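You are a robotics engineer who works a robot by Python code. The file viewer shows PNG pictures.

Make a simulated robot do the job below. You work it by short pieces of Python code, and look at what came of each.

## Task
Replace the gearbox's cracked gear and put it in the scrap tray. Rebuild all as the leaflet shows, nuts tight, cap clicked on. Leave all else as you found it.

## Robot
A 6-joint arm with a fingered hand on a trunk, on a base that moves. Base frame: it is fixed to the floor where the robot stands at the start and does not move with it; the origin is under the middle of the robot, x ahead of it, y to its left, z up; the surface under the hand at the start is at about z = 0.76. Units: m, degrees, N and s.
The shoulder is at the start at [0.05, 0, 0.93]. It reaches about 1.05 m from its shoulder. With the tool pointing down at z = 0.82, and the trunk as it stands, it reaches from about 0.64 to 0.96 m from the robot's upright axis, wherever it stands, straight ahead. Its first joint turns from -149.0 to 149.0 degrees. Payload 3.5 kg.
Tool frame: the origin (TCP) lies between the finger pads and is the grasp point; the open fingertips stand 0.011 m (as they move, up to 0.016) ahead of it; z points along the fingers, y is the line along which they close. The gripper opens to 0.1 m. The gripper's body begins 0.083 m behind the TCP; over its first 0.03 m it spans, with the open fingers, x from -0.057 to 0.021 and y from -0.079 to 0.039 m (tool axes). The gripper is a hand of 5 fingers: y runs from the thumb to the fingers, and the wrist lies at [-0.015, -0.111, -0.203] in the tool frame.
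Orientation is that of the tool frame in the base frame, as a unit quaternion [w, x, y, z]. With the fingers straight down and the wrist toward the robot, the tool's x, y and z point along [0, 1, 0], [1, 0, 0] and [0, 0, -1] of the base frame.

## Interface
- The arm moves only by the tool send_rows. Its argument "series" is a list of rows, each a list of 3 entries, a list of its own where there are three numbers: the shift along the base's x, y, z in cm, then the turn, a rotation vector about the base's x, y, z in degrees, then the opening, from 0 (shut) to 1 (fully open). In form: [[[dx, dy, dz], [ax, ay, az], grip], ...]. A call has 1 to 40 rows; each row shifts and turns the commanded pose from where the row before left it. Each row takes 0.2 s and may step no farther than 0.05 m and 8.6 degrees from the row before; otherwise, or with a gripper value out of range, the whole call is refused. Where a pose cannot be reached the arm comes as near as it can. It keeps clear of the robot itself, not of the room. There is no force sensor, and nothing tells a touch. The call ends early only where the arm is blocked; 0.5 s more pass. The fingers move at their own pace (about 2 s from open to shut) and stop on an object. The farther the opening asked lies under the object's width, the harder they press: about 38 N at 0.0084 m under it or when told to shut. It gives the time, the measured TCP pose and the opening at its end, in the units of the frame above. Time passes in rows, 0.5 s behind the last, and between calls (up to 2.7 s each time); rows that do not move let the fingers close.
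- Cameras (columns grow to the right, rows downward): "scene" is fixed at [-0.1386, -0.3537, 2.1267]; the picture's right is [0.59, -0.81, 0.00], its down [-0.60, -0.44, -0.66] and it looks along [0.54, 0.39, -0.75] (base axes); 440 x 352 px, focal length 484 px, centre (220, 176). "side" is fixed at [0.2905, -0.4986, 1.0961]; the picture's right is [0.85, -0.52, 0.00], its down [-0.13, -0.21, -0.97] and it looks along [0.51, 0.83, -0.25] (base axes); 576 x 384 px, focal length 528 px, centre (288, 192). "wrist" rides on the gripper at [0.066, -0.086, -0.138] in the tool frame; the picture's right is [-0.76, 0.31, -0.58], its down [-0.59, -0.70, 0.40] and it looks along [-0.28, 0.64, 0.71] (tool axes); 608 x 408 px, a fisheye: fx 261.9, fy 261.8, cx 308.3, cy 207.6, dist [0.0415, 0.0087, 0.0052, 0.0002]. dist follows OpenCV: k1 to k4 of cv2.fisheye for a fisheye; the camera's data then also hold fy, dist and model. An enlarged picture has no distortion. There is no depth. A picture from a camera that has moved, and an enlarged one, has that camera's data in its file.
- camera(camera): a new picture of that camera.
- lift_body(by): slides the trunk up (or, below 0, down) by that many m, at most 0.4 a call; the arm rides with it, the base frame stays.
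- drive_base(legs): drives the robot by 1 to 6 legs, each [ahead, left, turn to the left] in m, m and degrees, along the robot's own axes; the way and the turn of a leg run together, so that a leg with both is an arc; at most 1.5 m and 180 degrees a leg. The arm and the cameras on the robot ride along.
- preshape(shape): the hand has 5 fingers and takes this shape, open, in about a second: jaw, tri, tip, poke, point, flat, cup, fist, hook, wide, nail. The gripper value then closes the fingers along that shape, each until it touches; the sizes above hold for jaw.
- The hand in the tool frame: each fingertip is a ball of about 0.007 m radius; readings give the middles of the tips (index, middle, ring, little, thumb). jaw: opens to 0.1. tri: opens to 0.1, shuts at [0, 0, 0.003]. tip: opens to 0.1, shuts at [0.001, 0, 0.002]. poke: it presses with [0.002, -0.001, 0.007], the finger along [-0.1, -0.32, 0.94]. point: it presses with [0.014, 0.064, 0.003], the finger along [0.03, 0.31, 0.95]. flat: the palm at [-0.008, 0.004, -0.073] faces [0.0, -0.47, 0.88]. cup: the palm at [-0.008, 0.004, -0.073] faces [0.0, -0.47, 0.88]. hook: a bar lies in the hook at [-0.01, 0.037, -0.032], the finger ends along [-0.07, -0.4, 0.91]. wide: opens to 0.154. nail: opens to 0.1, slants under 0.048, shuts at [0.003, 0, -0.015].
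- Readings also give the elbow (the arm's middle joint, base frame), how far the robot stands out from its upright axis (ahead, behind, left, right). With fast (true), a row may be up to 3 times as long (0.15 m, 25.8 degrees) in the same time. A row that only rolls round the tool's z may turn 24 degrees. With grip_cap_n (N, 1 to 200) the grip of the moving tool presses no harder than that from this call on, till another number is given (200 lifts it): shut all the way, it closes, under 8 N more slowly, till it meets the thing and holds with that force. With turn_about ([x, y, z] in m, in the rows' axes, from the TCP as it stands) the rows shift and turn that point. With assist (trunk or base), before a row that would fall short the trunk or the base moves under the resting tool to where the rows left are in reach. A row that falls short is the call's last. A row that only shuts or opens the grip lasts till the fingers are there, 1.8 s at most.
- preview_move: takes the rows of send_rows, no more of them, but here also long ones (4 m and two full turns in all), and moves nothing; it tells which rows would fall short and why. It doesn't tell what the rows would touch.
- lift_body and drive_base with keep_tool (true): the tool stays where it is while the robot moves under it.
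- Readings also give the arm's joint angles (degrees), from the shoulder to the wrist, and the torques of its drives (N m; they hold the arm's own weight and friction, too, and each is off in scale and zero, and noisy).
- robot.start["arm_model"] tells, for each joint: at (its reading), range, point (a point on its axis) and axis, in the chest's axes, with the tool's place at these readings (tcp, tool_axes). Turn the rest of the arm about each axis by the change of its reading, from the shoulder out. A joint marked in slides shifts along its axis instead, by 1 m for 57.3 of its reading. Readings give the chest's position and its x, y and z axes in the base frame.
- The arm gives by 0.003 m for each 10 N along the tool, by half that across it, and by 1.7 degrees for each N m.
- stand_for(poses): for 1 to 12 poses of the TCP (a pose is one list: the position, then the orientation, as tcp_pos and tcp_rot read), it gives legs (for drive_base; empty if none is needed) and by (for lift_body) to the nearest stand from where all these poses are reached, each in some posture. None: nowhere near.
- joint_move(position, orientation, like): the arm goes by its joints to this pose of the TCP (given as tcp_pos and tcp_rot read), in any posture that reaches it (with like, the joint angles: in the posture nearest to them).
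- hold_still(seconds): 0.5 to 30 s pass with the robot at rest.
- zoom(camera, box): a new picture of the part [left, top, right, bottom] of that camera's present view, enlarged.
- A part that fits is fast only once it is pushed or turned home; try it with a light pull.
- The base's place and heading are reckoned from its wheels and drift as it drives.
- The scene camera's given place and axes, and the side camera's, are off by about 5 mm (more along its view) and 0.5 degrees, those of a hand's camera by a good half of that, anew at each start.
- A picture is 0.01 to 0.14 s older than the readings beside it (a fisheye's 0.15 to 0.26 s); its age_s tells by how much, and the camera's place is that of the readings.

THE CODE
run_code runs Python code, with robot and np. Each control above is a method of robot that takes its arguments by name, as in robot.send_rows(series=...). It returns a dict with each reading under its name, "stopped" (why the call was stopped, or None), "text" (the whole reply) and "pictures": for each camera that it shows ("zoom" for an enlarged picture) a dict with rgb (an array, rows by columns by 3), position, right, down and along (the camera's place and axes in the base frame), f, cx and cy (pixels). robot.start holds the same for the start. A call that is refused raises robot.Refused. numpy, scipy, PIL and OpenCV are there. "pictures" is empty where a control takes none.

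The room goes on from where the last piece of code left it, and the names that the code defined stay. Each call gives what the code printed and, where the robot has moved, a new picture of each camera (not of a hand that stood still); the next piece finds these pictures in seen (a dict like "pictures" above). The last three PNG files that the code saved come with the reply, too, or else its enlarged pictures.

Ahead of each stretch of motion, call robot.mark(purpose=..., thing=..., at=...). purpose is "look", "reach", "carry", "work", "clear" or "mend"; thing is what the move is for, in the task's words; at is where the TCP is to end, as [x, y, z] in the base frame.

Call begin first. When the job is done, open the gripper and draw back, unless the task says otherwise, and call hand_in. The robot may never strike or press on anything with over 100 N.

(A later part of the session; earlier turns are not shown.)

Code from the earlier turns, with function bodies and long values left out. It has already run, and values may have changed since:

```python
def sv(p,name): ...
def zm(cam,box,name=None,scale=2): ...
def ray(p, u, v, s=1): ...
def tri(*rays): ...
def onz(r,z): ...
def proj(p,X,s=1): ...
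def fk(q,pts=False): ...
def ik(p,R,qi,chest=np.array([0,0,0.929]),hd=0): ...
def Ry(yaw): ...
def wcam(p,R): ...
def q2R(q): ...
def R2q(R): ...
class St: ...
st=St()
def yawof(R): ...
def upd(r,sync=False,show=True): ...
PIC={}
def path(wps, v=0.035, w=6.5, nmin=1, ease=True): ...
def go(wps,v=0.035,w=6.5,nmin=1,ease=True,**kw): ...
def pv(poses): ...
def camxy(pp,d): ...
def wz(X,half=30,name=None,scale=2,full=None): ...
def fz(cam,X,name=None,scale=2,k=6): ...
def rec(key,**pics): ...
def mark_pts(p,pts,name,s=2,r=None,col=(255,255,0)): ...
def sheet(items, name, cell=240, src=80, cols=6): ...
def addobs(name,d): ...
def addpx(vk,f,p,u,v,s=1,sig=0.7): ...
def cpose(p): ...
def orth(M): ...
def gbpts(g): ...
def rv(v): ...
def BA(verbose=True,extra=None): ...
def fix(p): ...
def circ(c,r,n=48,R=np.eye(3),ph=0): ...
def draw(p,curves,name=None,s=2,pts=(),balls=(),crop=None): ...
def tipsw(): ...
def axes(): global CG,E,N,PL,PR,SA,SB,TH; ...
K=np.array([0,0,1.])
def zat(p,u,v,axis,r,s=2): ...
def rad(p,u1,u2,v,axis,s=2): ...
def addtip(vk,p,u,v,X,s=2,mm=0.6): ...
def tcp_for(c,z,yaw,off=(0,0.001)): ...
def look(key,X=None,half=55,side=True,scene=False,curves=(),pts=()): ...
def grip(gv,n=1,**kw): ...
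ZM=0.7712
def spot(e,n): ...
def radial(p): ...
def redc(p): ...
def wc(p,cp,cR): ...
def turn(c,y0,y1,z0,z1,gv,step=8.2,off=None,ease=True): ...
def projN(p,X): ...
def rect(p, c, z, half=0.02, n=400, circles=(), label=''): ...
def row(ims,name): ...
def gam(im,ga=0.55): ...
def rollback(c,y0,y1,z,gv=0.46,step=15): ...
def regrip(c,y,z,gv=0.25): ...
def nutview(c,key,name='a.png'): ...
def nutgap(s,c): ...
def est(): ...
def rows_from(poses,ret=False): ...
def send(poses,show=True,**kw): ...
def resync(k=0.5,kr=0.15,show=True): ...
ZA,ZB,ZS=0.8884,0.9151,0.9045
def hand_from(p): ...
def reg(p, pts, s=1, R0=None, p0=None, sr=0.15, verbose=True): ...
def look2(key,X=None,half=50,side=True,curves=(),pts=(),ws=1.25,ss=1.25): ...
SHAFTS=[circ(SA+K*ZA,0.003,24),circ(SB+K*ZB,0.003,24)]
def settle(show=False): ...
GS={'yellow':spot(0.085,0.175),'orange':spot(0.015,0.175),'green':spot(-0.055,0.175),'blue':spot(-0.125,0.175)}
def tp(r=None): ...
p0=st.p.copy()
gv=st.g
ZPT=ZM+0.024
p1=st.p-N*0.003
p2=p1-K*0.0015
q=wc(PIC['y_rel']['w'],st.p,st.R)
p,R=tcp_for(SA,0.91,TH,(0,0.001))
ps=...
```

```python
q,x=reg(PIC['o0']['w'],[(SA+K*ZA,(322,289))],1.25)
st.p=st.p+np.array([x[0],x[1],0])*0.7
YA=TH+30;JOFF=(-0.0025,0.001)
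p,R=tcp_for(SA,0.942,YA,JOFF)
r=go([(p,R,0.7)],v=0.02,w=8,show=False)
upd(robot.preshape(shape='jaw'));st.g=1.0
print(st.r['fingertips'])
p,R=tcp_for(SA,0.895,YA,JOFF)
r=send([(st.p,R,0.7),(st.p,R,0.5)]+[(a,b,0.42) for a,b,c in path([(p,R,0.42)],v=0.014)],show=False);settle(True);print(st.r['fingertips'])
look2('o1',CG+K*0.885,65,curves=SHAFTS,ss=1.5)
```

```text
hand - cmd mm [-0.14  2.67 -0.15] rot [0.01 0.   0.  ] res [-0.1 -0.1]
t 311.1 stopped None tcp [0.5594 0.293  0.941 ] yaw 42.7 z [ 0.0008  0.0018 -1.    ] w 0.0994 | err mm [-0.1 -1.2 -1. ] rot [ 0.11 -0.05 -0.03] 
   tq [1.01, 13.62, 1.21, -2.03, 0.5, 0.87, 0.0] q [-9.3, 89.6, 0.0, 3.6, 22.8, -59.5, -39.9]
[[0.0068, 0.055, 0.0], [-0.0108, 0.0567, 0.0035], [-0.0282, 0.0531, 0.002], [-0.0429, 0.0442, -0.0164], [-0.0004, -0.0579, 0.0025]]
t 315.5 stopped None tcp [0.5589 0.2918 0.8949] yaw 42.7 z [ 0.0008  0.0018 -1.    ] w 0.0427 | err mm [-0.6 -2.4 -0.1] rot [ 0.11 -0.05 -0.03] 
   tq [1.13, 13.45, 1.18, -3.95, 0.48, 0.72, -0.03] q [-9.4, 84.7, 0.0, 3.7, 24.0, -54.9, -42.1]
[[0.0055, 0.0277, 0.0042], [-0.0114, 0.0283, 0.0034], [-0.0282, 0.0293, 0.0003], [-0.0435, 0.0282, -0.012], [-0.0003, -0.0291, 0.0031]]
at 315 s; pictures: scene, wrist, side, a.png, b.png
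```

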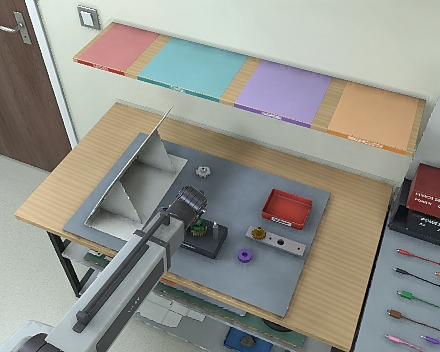

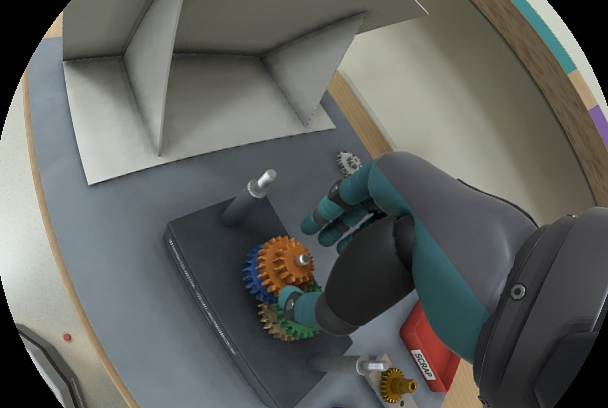

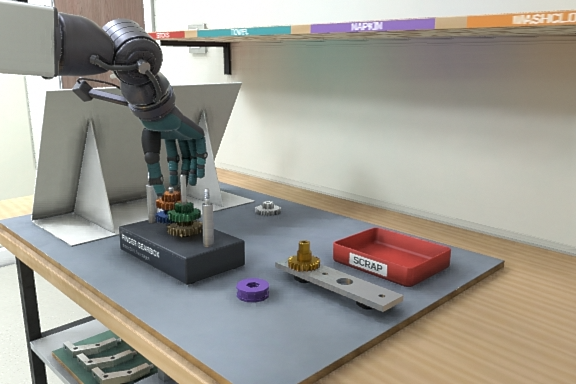

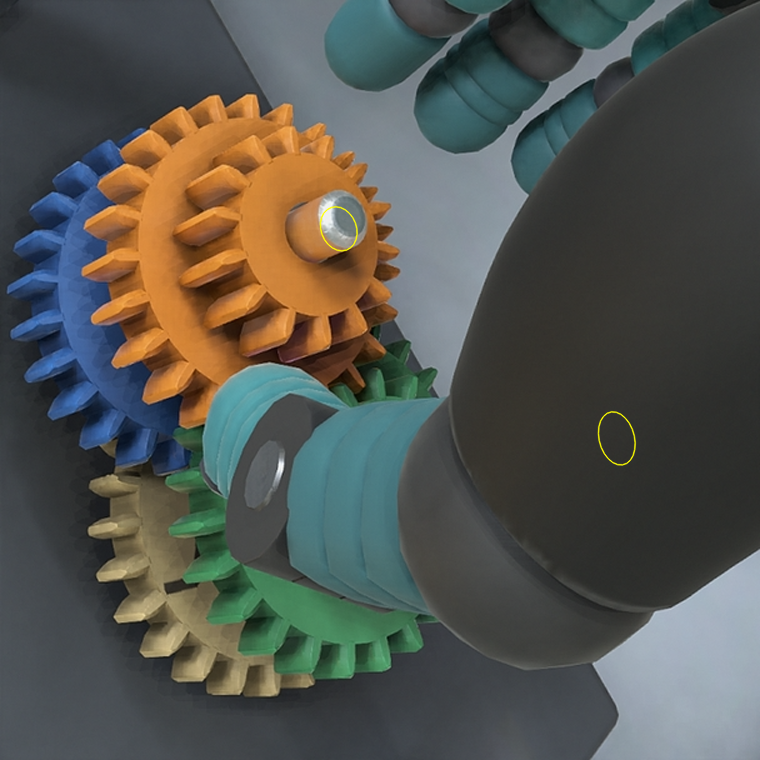

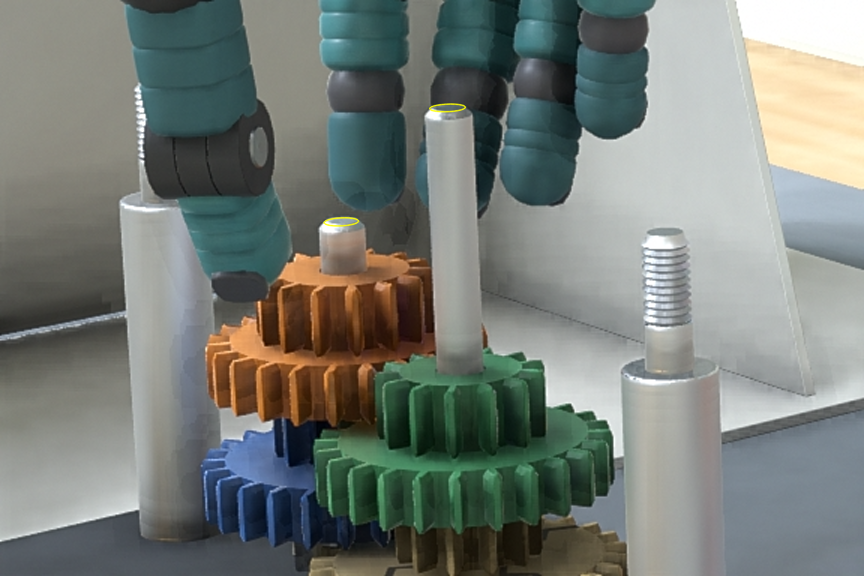

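```python
q,x=reg(PIC['o1']['w'],[(SA+K*ZA,(343,219))],1.25)
st.p=st.p+np.array([x[0],x[1],0])*0.8
p,R=tcp_for(SA,0.8795,YA,JOFF)
r=send(path([(p,R,0.42)],v=0.007),show=False)
r=grip(0.32,show=False);print(tp())
r=grip(0.22,grip_cap_n=12,show=False);print(tp());settle(True);print(tp(),st.r['fingertips'][2:4])
look2('o_g',CG+K*0.875+E*0.012,55,curves=SHAFTS,ss=1.5)
```

```text
hand - cmd mm [-1.14 -0.95 -0.15] rot [-0.  0. -0.] res [-0.   0.1]
w 31.7 idx [ 6.8 22.9  4.4] mid [-10.8  23.3   4.1] th [  0.  -22.7   3.1]
w 25.8 idx [ 5.8 19.6  4.1] mid [-12.1  19.9   4. ] th [ -0.5 -19.7   1.7]
t 319.1 stopped None tcp [0.5591 0.2941 0.8806] yaw 42.7 z [ 0.0008  0.0018 -1.    ] w 0.0258 | err mm [-0.4 -0.1  1.1] rot [ 0.11 -0.05 -0.03] 
   tq [1.54, 13.15, 1.21, -5.36, 0.31, 0.42, 0.03] q [-9.5, 83.1, 0.0, 3.9, 24.4, -53.4, -42.8]
w 25.8 idx [ 5.8 19.6  4.1] mid [-11.9  20.5   3. ] th [ -0.5 -19.7   1.7] [[-0.0284, 0.0139, 0.0013], [-0.0432, 0.0165, -0.0113]]
at 319 s; pictures: scene, wrist, side, a.png, b.png
```

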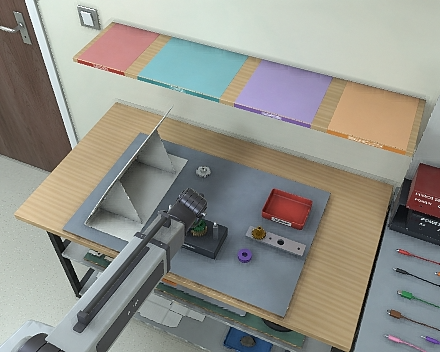

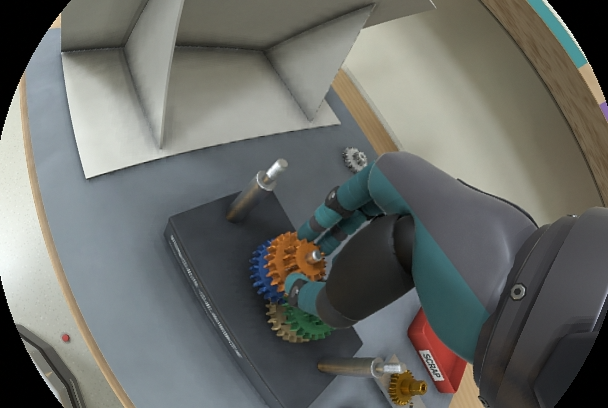

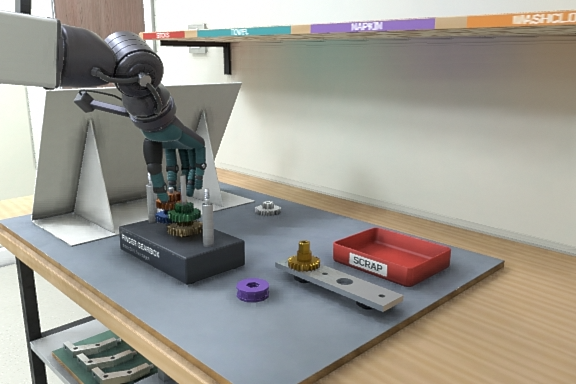

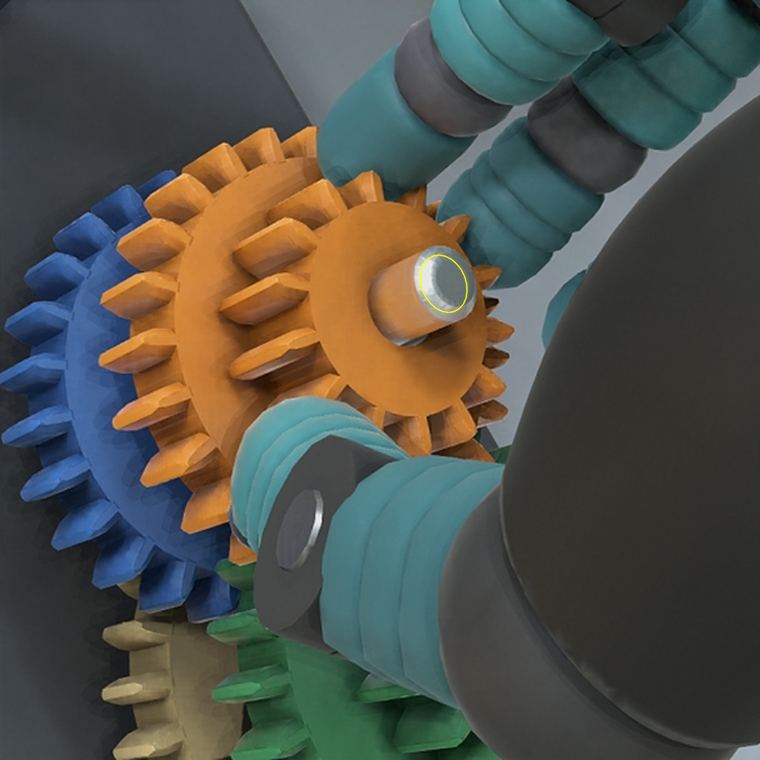

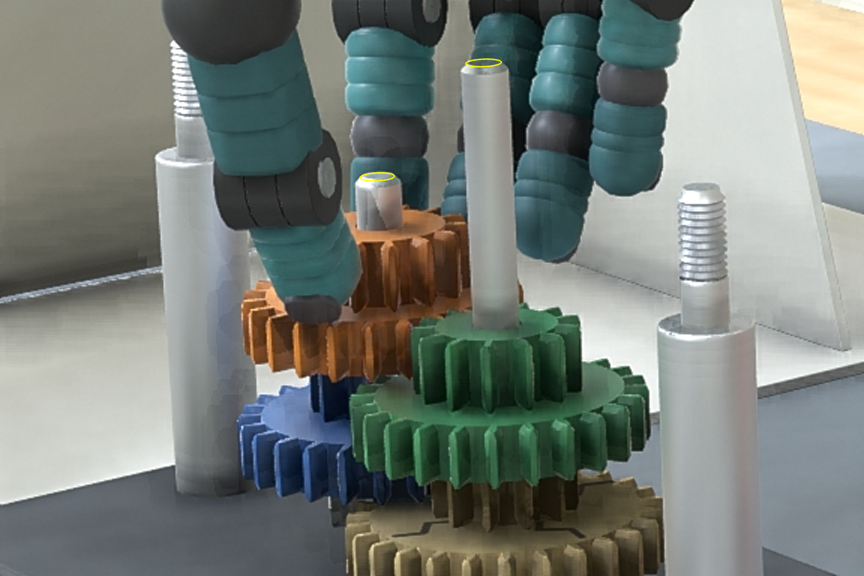

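```python
GS.update({'orange':spot(0.03,0.175),'green':spot(-0.04,0.175),'blue':spot(-0.11,0.175)})
robot.mark(purpose='carry',thing='orange gear',at=list(GS['orange']+K*0.795))
OG=dict(p=st.p.copy(),R=st.R.copy())
p0=st.p.copy()
r=send([(p0+K*z,st.R,st.g) for z in(0.002,0.006,0.012,0.02,0.028,0.036,0.042)]);print(tp())
look2('o_up',st.p-K*0.012,55,curves=SHAFTS,ss=1.5)
```

```text
t 320.9 stopped None tcp [0.5608 0.2934 0.9221] yaw 42.7 z [ 0.0008  0.0018 -1.    ] w 0.0257 | err mm [ 1.3 -0.8  0.6] rot [ 0.11 -0.05 -0.03] 
   tq [1.13, 13.32, 1.21, -2.2, 0.51, 0.76, 0.01] q [-9.5, 87.6, 0.0, 3.7, 23.2, -57.5, -40.7]
w 25.7 idx [ 5.1 18.7  4.6] mid [-11.8  19.1   2.8] th [ -0.5 -19.7   1.7]
at 321 s; pictures: scene, wrist, side, a.png, b.png
```

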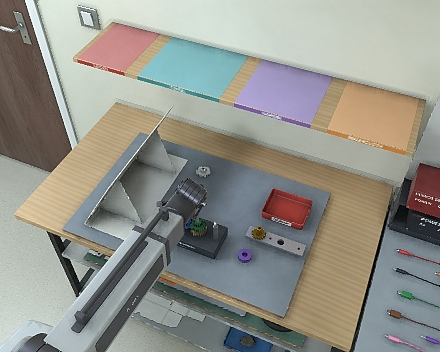

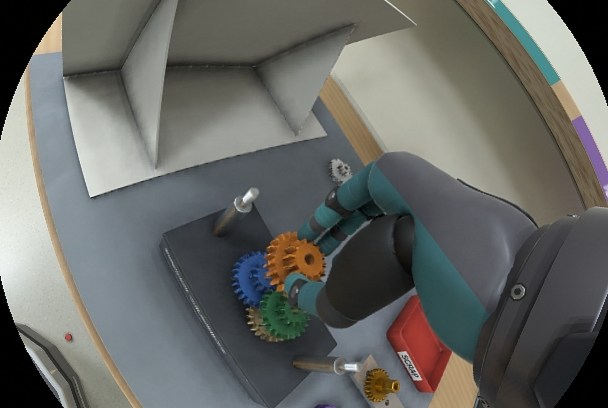

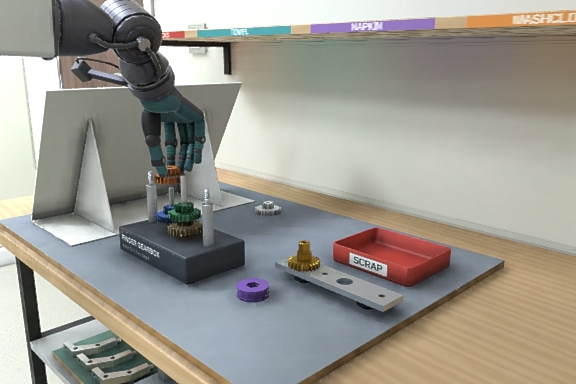

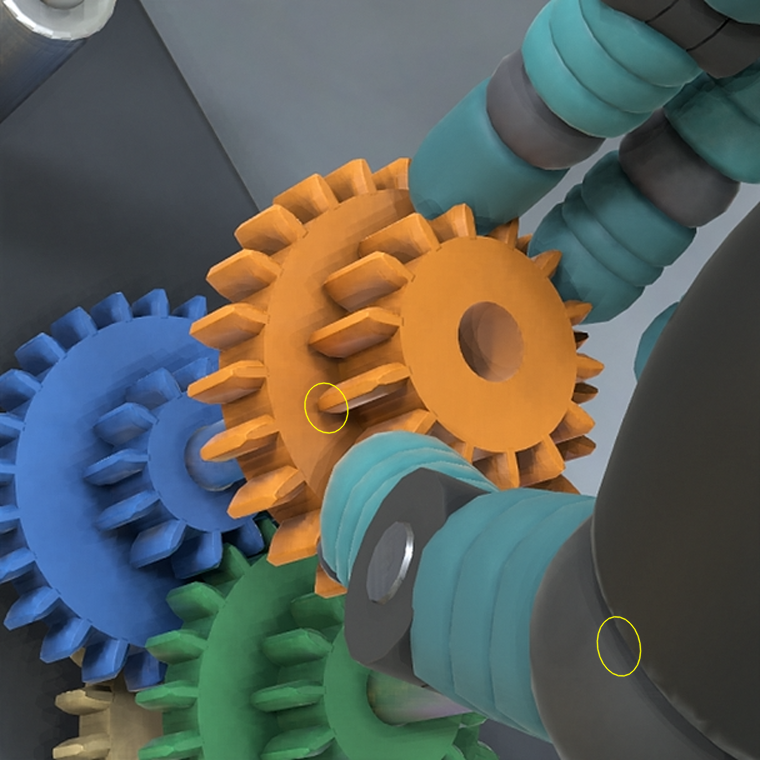

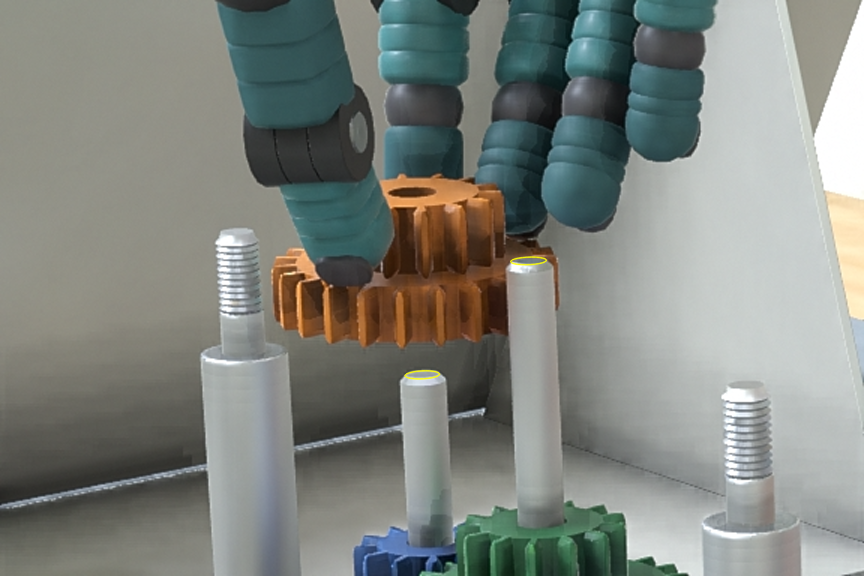

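```python
def park(c,dz,yaw,off,zc=0.955):
    gv=st.g;p,R=tcp_for(c,ZM+dz+0.0008,yaw,off);a=st.p.copy();d=p-a;d[2]=0
    w1=a+d*0.12;w1[2]=zc;w2=a+d*0.6;w2[2]=zc-0.005;w3=p-d*0.02;w3[2]=0.87
    ps=path([(w1,st.R,gv),(w2,R,gv),(w3,R,gv),(p+K*0.022,R,gv),(p+K*0.005,R,gv),(p,R,gv)],v=0.032)
    r=send(ps,show=False);settle(True);print(tp());return r
r=park(GS['orange'],0.0225,YA,JOFF)
look2('o_dn',st.p-K*0.012,55,curves=[circ(GS['orange']+K*ZM,0.0237)],ss=1.5)
```

```text
t 324.3 stopped None tcp [0.7294 0.3461 0.7934] yaw 42.7 z [ 0.0008  0.0018 -1.    ] w 0.0243 | err mm [ 1.9  1.6 -1.1] rot [ 0.11 -0.05 -0.03] 
   tq [0.77, 16.03, 1.32, -6.72, 0.29, 0.23, 0.01] q [-11.3, 78.1, 0.0, 14.6, 25.1, -48.1, -43.4]
w 24.3 idx [ 5.4 20.   3.6] mid [-11.2  18.7   3.3] th [ -0.3 -18.9   1.8]
at 324 s; pictures: scene, wrist, side, a.png, b.png
```

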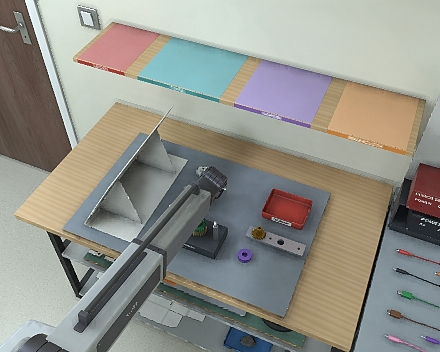

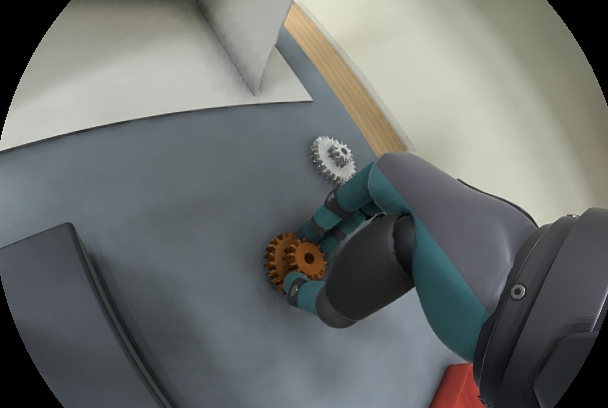

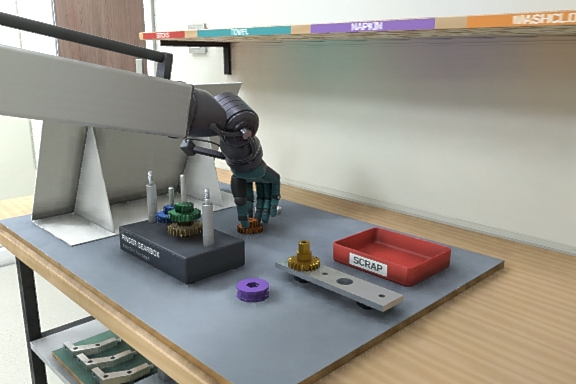

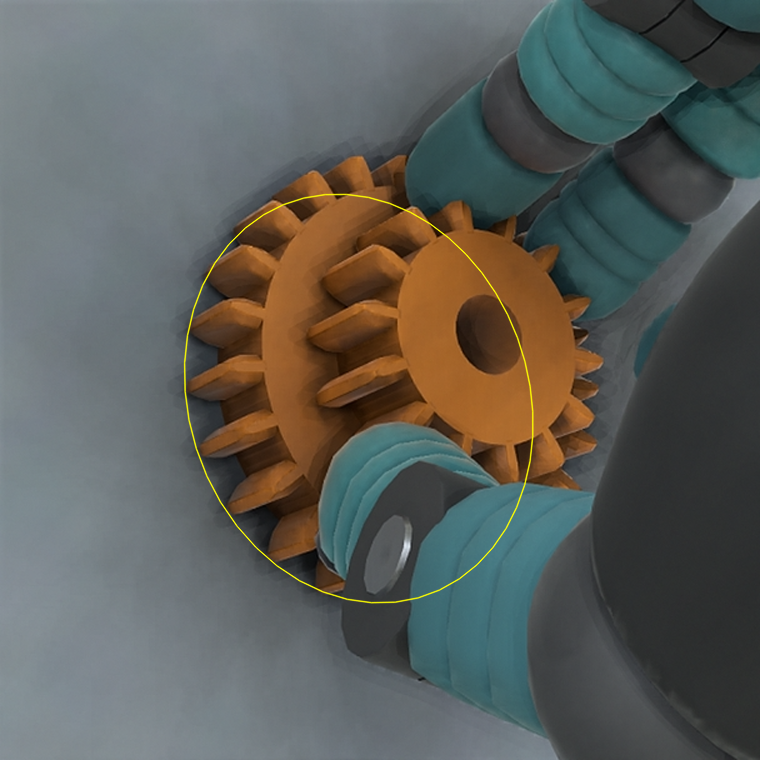

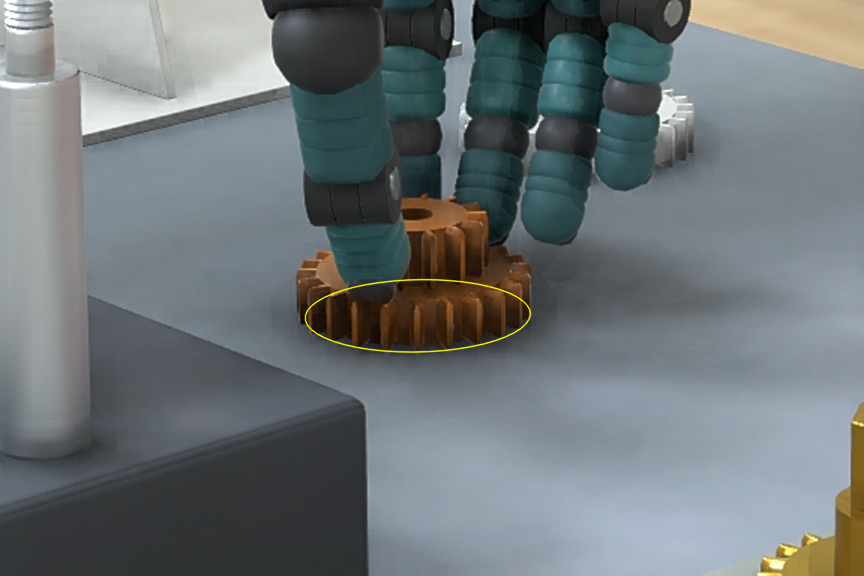

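```python
PK={}
def release(name,gv=0.42):
    robot.mark(purpose='clear',thing=name+' gear',at=list(st.p+K*0.05))
    p2=st.p-K*0.0003
    r=send([(p2,st.R,0.32),(p2,st.R,gv)],show=False);settle()
    PK[name]=dict(p=st.p.copy(),R=st.R.copy(),w=wz(st.p-K*0.012,55))
def toshaft(S,z,yaw,off,gv=0.42,zc=0.955):
    p,R=tcp_for(S,z,yaw,off);a=st.p.copy();d=p-a;d[2]=0
    w1=a+K*0.04;w2=a+d*0.12;w2[2]=0.91;w3=a+d*0.6;w3[2]=zc;w4=p-d*0.01;w4[2]=max(0.935,z+0.012)
    r=send(path([(w1,st.R,gv),(w2,st.R,gv),(w3,R,gv),(w4,R,gv),(p,R,gv)],v=0.038),show=False);settle(True);return r
release('orange')
robot.mark(purpose='reach',thing='green gear',at=[SB[0],SB[1],0.8695])
r=toshaft(SB,0.89,YA,JOFF)
look2('g0',CG+K*0.89,65,curves=SHAFTS,side=False)
```

```text
t 329.6 stopped None tcp [0.5675 0.2585 0.8906] yaw 42.6 z [ 0.0029 -0.0034 -1.    ] w 0.0412 | err mm [ 0.1 -0.6  0.6] rot [-0.2  -0.17 -0.13] 
   tq [0.92, 13.5, 1.15, -4.07, 0.5, 0.63, 0.02] q [-5.7, 84.3, 0.0, 4.0, 25.7, -56.1, -46.2]
at 330 s; pictures: scene, wrist, side, a.png
```

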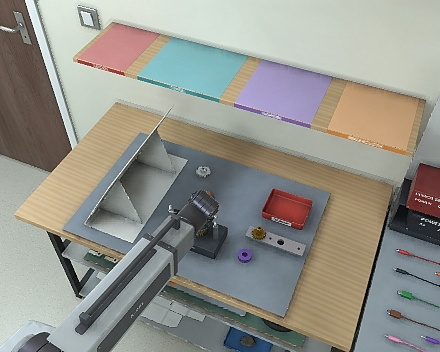

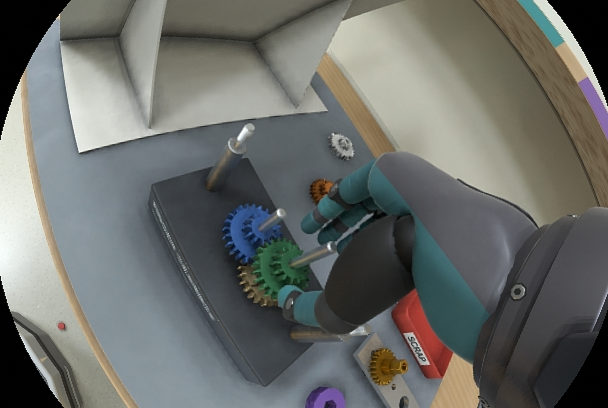

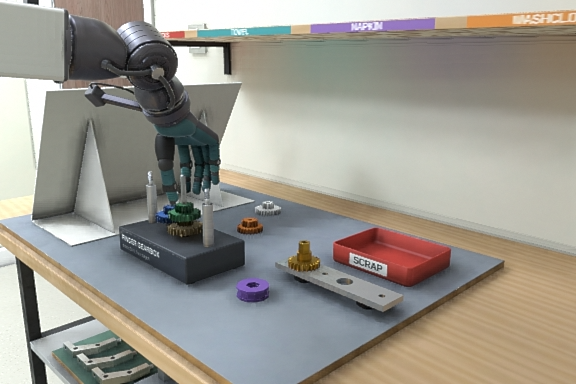

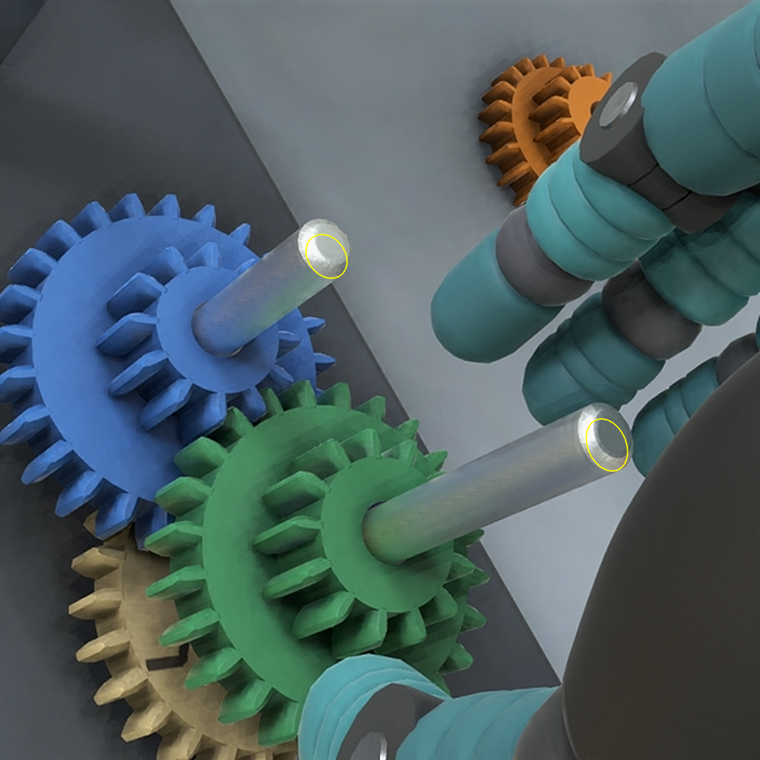

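```python
q,x=reg(PIC['g0']['w'],[(SA+K*ZA,(326,247)),(SB+K*ZB,(607,437))],1.25)
PIC['g0']['q']=q
st.p=st.p+np.array([x[0],x[1],0])*0.8
p,R=tcp_for(SB,0.869,YA,JOFF)
r=send(path([(p,R,0.42)],v=0.008),show=False)
r=grip(0.30,show=False);r=grip(0.20,grip_cap_n=12,show=False);print(tp(),st.r['joint torques'])
GG=dict(p=st.p.copy(),R=st.R.copy())
robot.mark(purpose='carry',thing='green gear',at=list(GS['green']+K*0.795))
p0=st.p.copy()
r=send([(p0+K*z,st.R,st.g) for z in(0.002,0.006,0.012,0.022,0.034,0.046,0.056,0.062)]);print(tp())
look2('g_up',st.p-K*0.012,55,curves=SHAFTS,ss=1.5)
```

```text
hand - cmd mm [ 0.12 -0.82 -0.62] rot [-0.07 -0.    0.02] res [ 0.1  0.8 -0.1 -0.6]
w 24.6 idx [ 6.2 19.1  3.4] mid [-10.4  19.4   2.9] th [ -0.5 -18.3   2.4] [0.38, 13.83, 1.16, -5.24, 0.64, 0.56, 0.04]
t 334.8 stopped None tcp [0.5681 0.2588 0.9315] yaw 42.6 z [ 0.0002 -0.0045 -1.    ] w 0.0231 | err mm [ 0.7 -0.2  0.5] rot [-0.26 -0.02 -0.18] 
   tq [0.65, 13.14, 1.11, -1.9, 0.65, 0.73, 0.05] q [-5.9, 88.6, 0.0, 3.9, 24.5, -60.0, -43.9]
w 23.1 idx [ 7.1 19.5  3.3] mid [-10.4  19.4   2.9] th [ -0.5 -18.3   2.4]
at 335 s; pictures: scene, wrist, side, a.png, b.png
```

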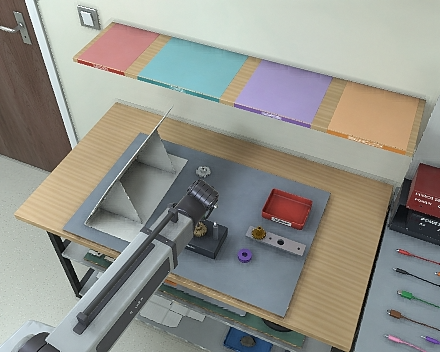

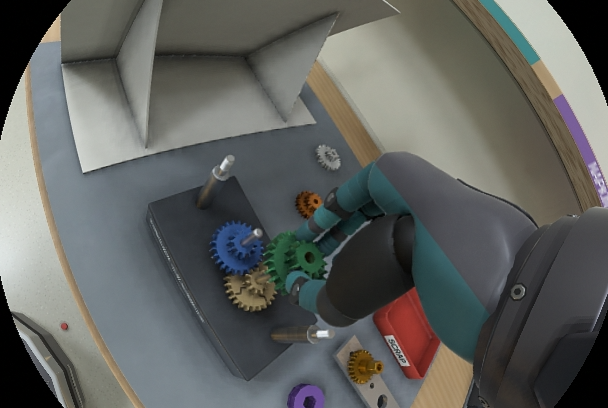

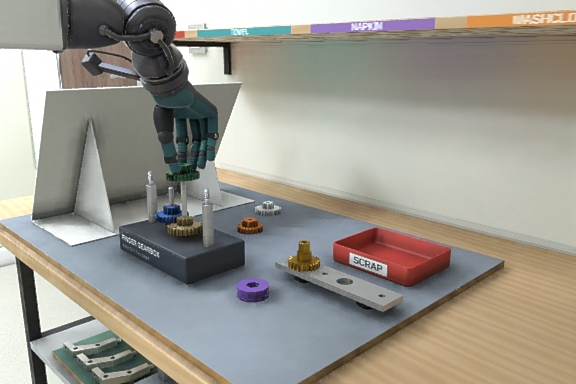

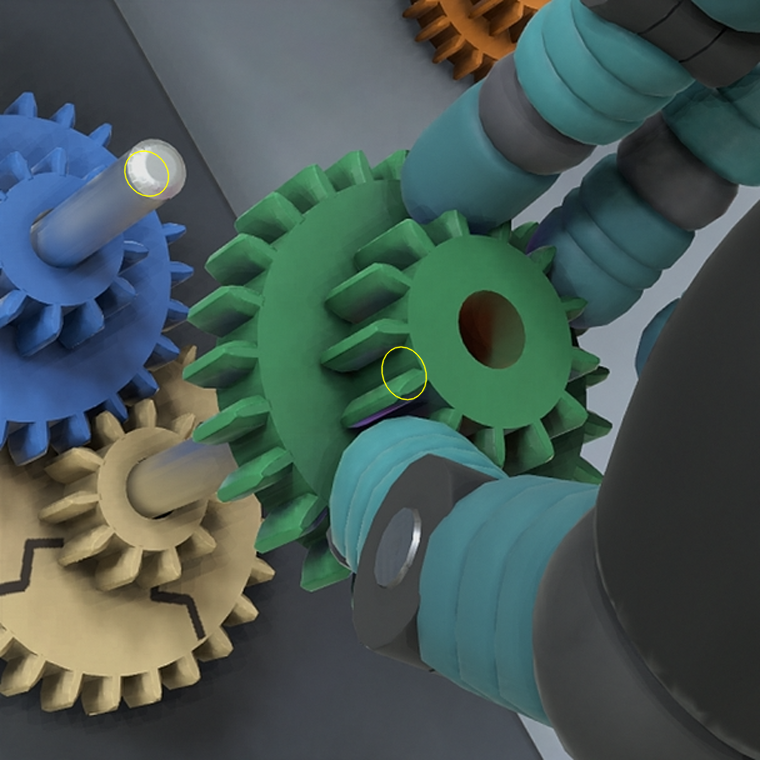

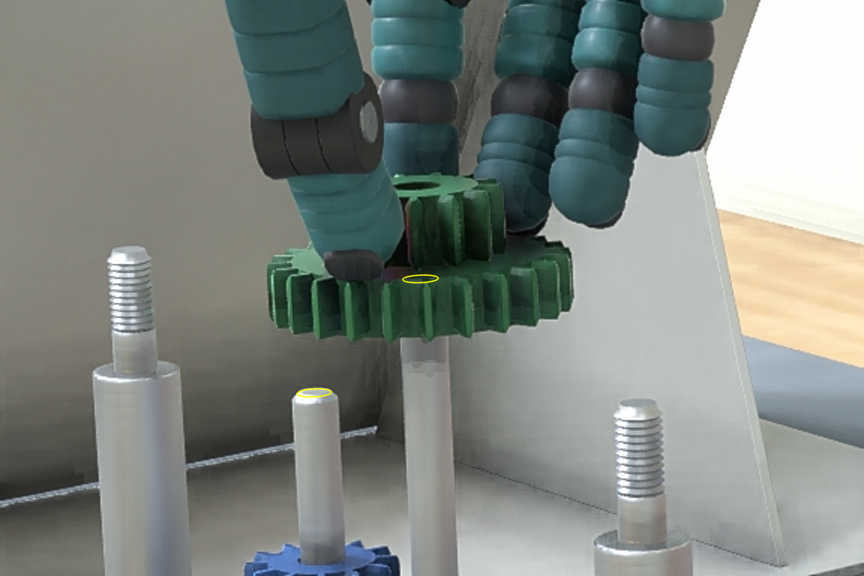

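```python
r=send([(st.p+K*z,st.R,st.g) for z in(0.005,0.013)],show=False)
r=park(GS['green'],0.0228,YA,JOFF,zc=0.962)
s=fz('side',st.p);draw(s,[circ(GS['green']+K*ZM,0.0256)],'b.png',s=1.25)
assert st.r['width']>0.02
release('green')
robot.mark(purpose='reach',thing='blue gear',at=[SA[0],SA[1],0.858])
r=toshaft(SA,0.88,YA,JOFF,gv=0.40)
look2('b0',CG+K*0.865,65,curves=SHAFTS,side=False)
```

```text
t 339.0 stopped None tcp [0.7429 0.2766 0.795 ] yaw 42.7 z [ 0.0002 -0.0045 -1.    ] w 0.0241 | err mm [-0.1  0.4  0.2] rot [-0.25 -0.02 -0.03] 
   tq [0.89, 18.12, 1.15, -6.64, 0.51, 0.6, 0.0] q [-5.9, 78.3, 0.0, 14.8, 27.6, -50.7, -49.4]
w 24.1 idx [ 6.4 18.9  3.4] mid [-10.5  19.6   2.5] th [ -0.5 -18.3   2.4]
t 344.8 stopped None tcp [0.5603 0.296  0.8813] yaw 42.7 z [ 0.0002 -0.0045 -1.    ] w 0.0407 | err mm [0.8 1.9 1.3] rot [-0.25 -0.02 -0.03] 
   tq [0.89, 13.84, 1.28, -4.46, 0.46, 0.69, 0.01] q [-9.8, 83.3, 0.0, 3.9, 23.9, -53.5, -42.3]
at 345 s; pictures: scene, wrist, side, b.png, a.png
```

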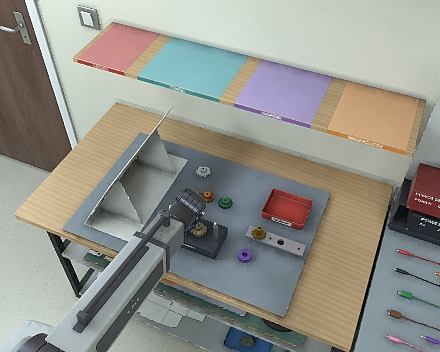

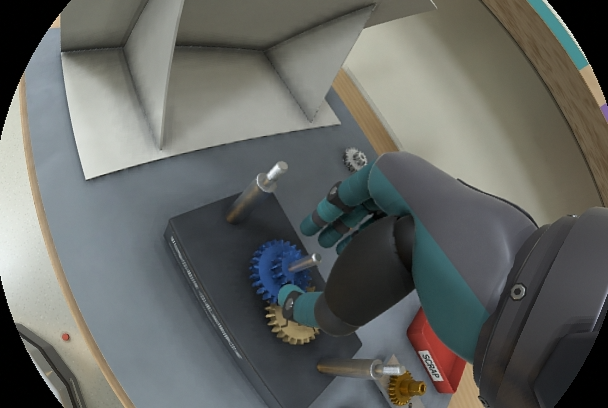

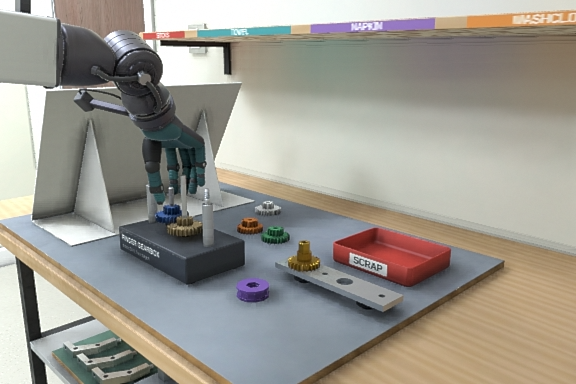

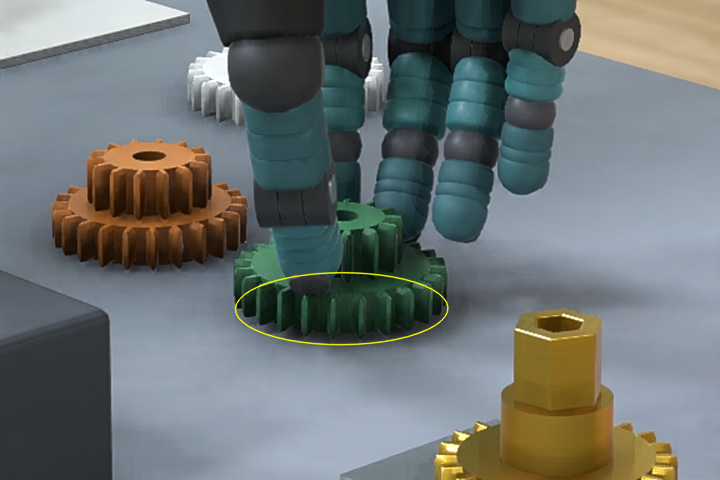

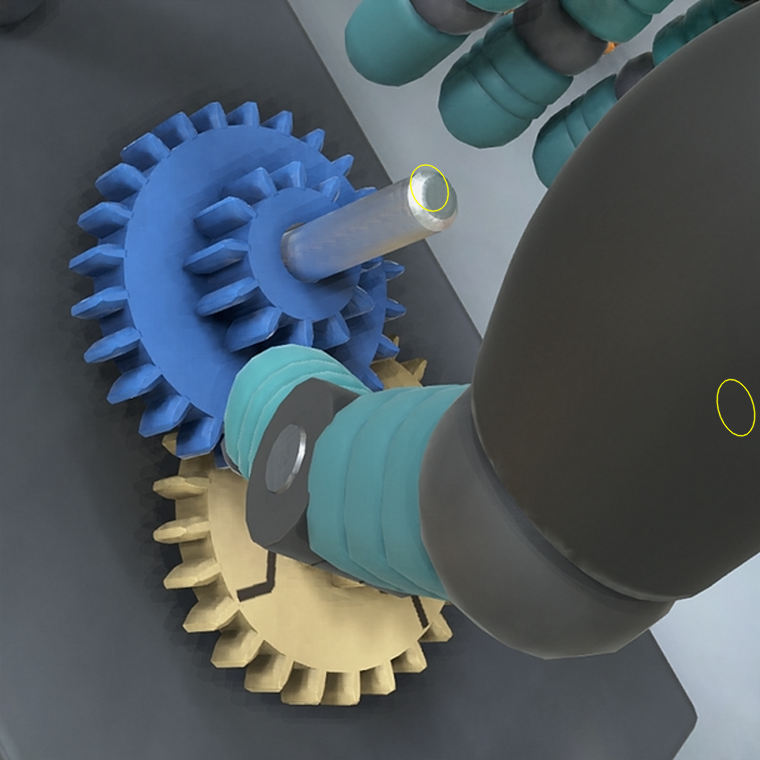

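```python
q,x=reg(PIC['b0']['w'],[(SA+K*ZA,(436,197))],1.25)
PIC['b0']['q']=q
st.p=st.p+np.array([x[0],x[1],0])*0.7
p,R=tcp_for(SA,0.858,YA,JOFF)
r=send(path([(p,R,0.40)],v=0.008),show=False)
r=grip(0.28,show=False);r=grip(0.18,grip_cap_n=12,show=False);print(tp(),st.r['joint torques'])
BG=dict(p=st.p.copy(),R=st.R.copy())
s=zm('side',[130,140,250,260],'c.png',1.5 and 1)
robot.mark(purpose='carry',thing='blue gear',at=list(GS['blue']+K*0.795))
p0=st.p.copy()
r=send([(p0+K*z,st.R,st.g) for z in(0.002,0.006,0.012,0.022,0.034,0.043,0.048)]);print(tp())
look2('b_up',st.p-K*0.012,55,curves=SHAFTS,ss=1.25)
```

```text
hand - cmd mm [-0.47  1.41 -0.05] rot [-0. -0.  0.] res [-0. -0.]
w 21.2 idx [ 6.1 18.2  3.9] mid [-10.6  17.7   2.5] th [ -0.5 -15.2   1.7] [1.33, 14.3, 1.21, -3.57, 0.35, 1.2, 0.02]
t 350.6 stopped None tcp [0.5616 0.2929 0.9046] yaw 42.6 z [ 0.0002 -0.0045 -1.    ] w 0.0194 | err mm [ 2.1 -1.3 -1.4] rot [-0.25 -0.02 -0.13] 
   tq [2.0, 13.26, 1.25, -2.49, 0.33, 1.08, -0.05] q [-9.4, 85.9, 0.0, 3.8, 23.3, -56.1, -41.4]
w 19.4 idx [ 6.1 18.2  3.9] mid [-10.6  17.7   2.5] th [ -0.1 -17.6   2.7]
at 351 s; pictures: scene, wrist, side, c.png, a.png, b.png
```

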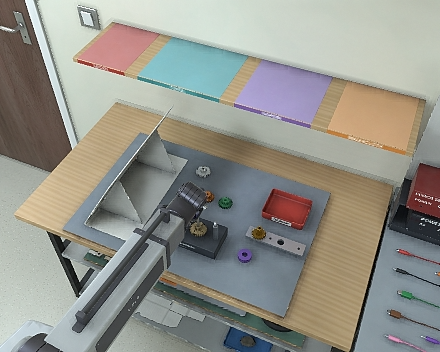

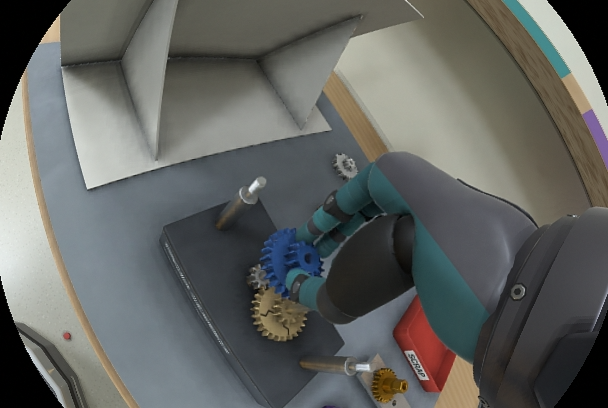

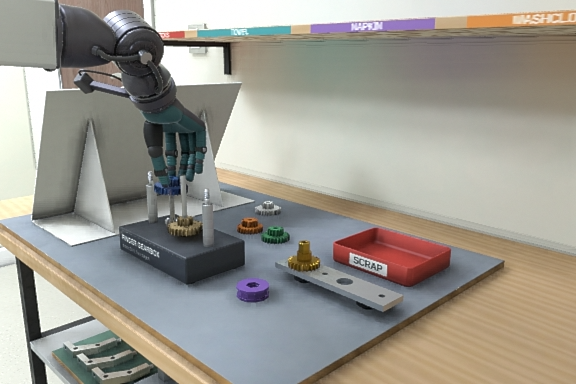

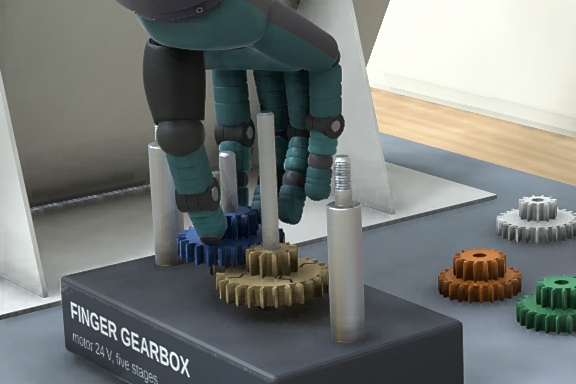

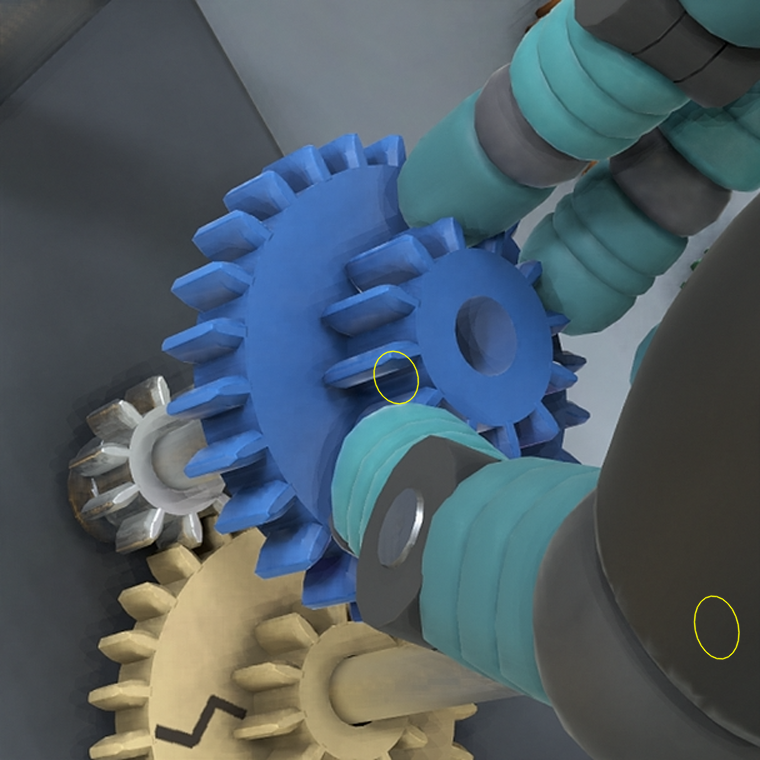

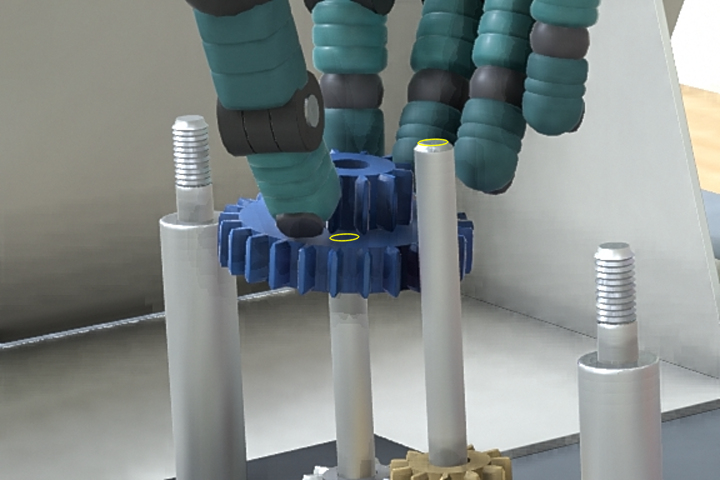

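```python
r=send([(st.p+K*z,st.R,st.g) for z in(0.005,0.013,0.025,0.038)],show=False)
r=park(GS['blue'],0.0228,YA,JOFF,zc=0.962)
s=fz('side',st.p);draw(s,[circ(GS['blue']+K*ZM,0.0262)],'b.png',s=1.25)
assert st.r['width']>0.017
release('blue',0.40)
robot.mark(purpose='reach',thing='cracked gear',at=[SB[0],SB[1],0.847])
r=toshaft(SB,0.872,YA,JOFF,gv=0.38)
look2('t0',CG+K*0.865,75,curves=SHAFTS,side=False)
s=zm('side',[130,140,250,260],'c.png',1)
```

```text
t 355.5 stopped None tcp [0.7603 0.207  0.7946] yaw 42.6 z [ 0.0002 -0.0045 -1.    ] w 0.0199 | err mm [ 1.8 -0.9 -0.2] rot [-0.25 -0.02 -0.13] 
   tq [0.92, 18.56, 1.36, -6.11, 0.55, 0.49, 0.02] q [-0.3, 78.5, 0.0, 15.6, 30.2, -53.5, -55.4]
w 19.9 idx [ 5.9 16.9  4.2] mid [-11.1  16.4   3. ] th [  0.5 -16.9   3.1]
t 361.1 stopped None tcp [0.569  0.2599 0.8738] yaw 42.6 z [ 0.0021 -0.0053 -1.    ] w 0.0387 | err mm [1.5 0.9 1.8] rot [-0.3  -0.12 -0.13] 
   tq [0.96, 13.79, 1.28, -4.82, 0.47, 0.65, 0.0] q [-5.9, 82.5, 0.0, 4.2, 26.2, -54.5, -47.0]
at 361 s; pictures: scene, wrist, side, b.png, a.png, c.png
```

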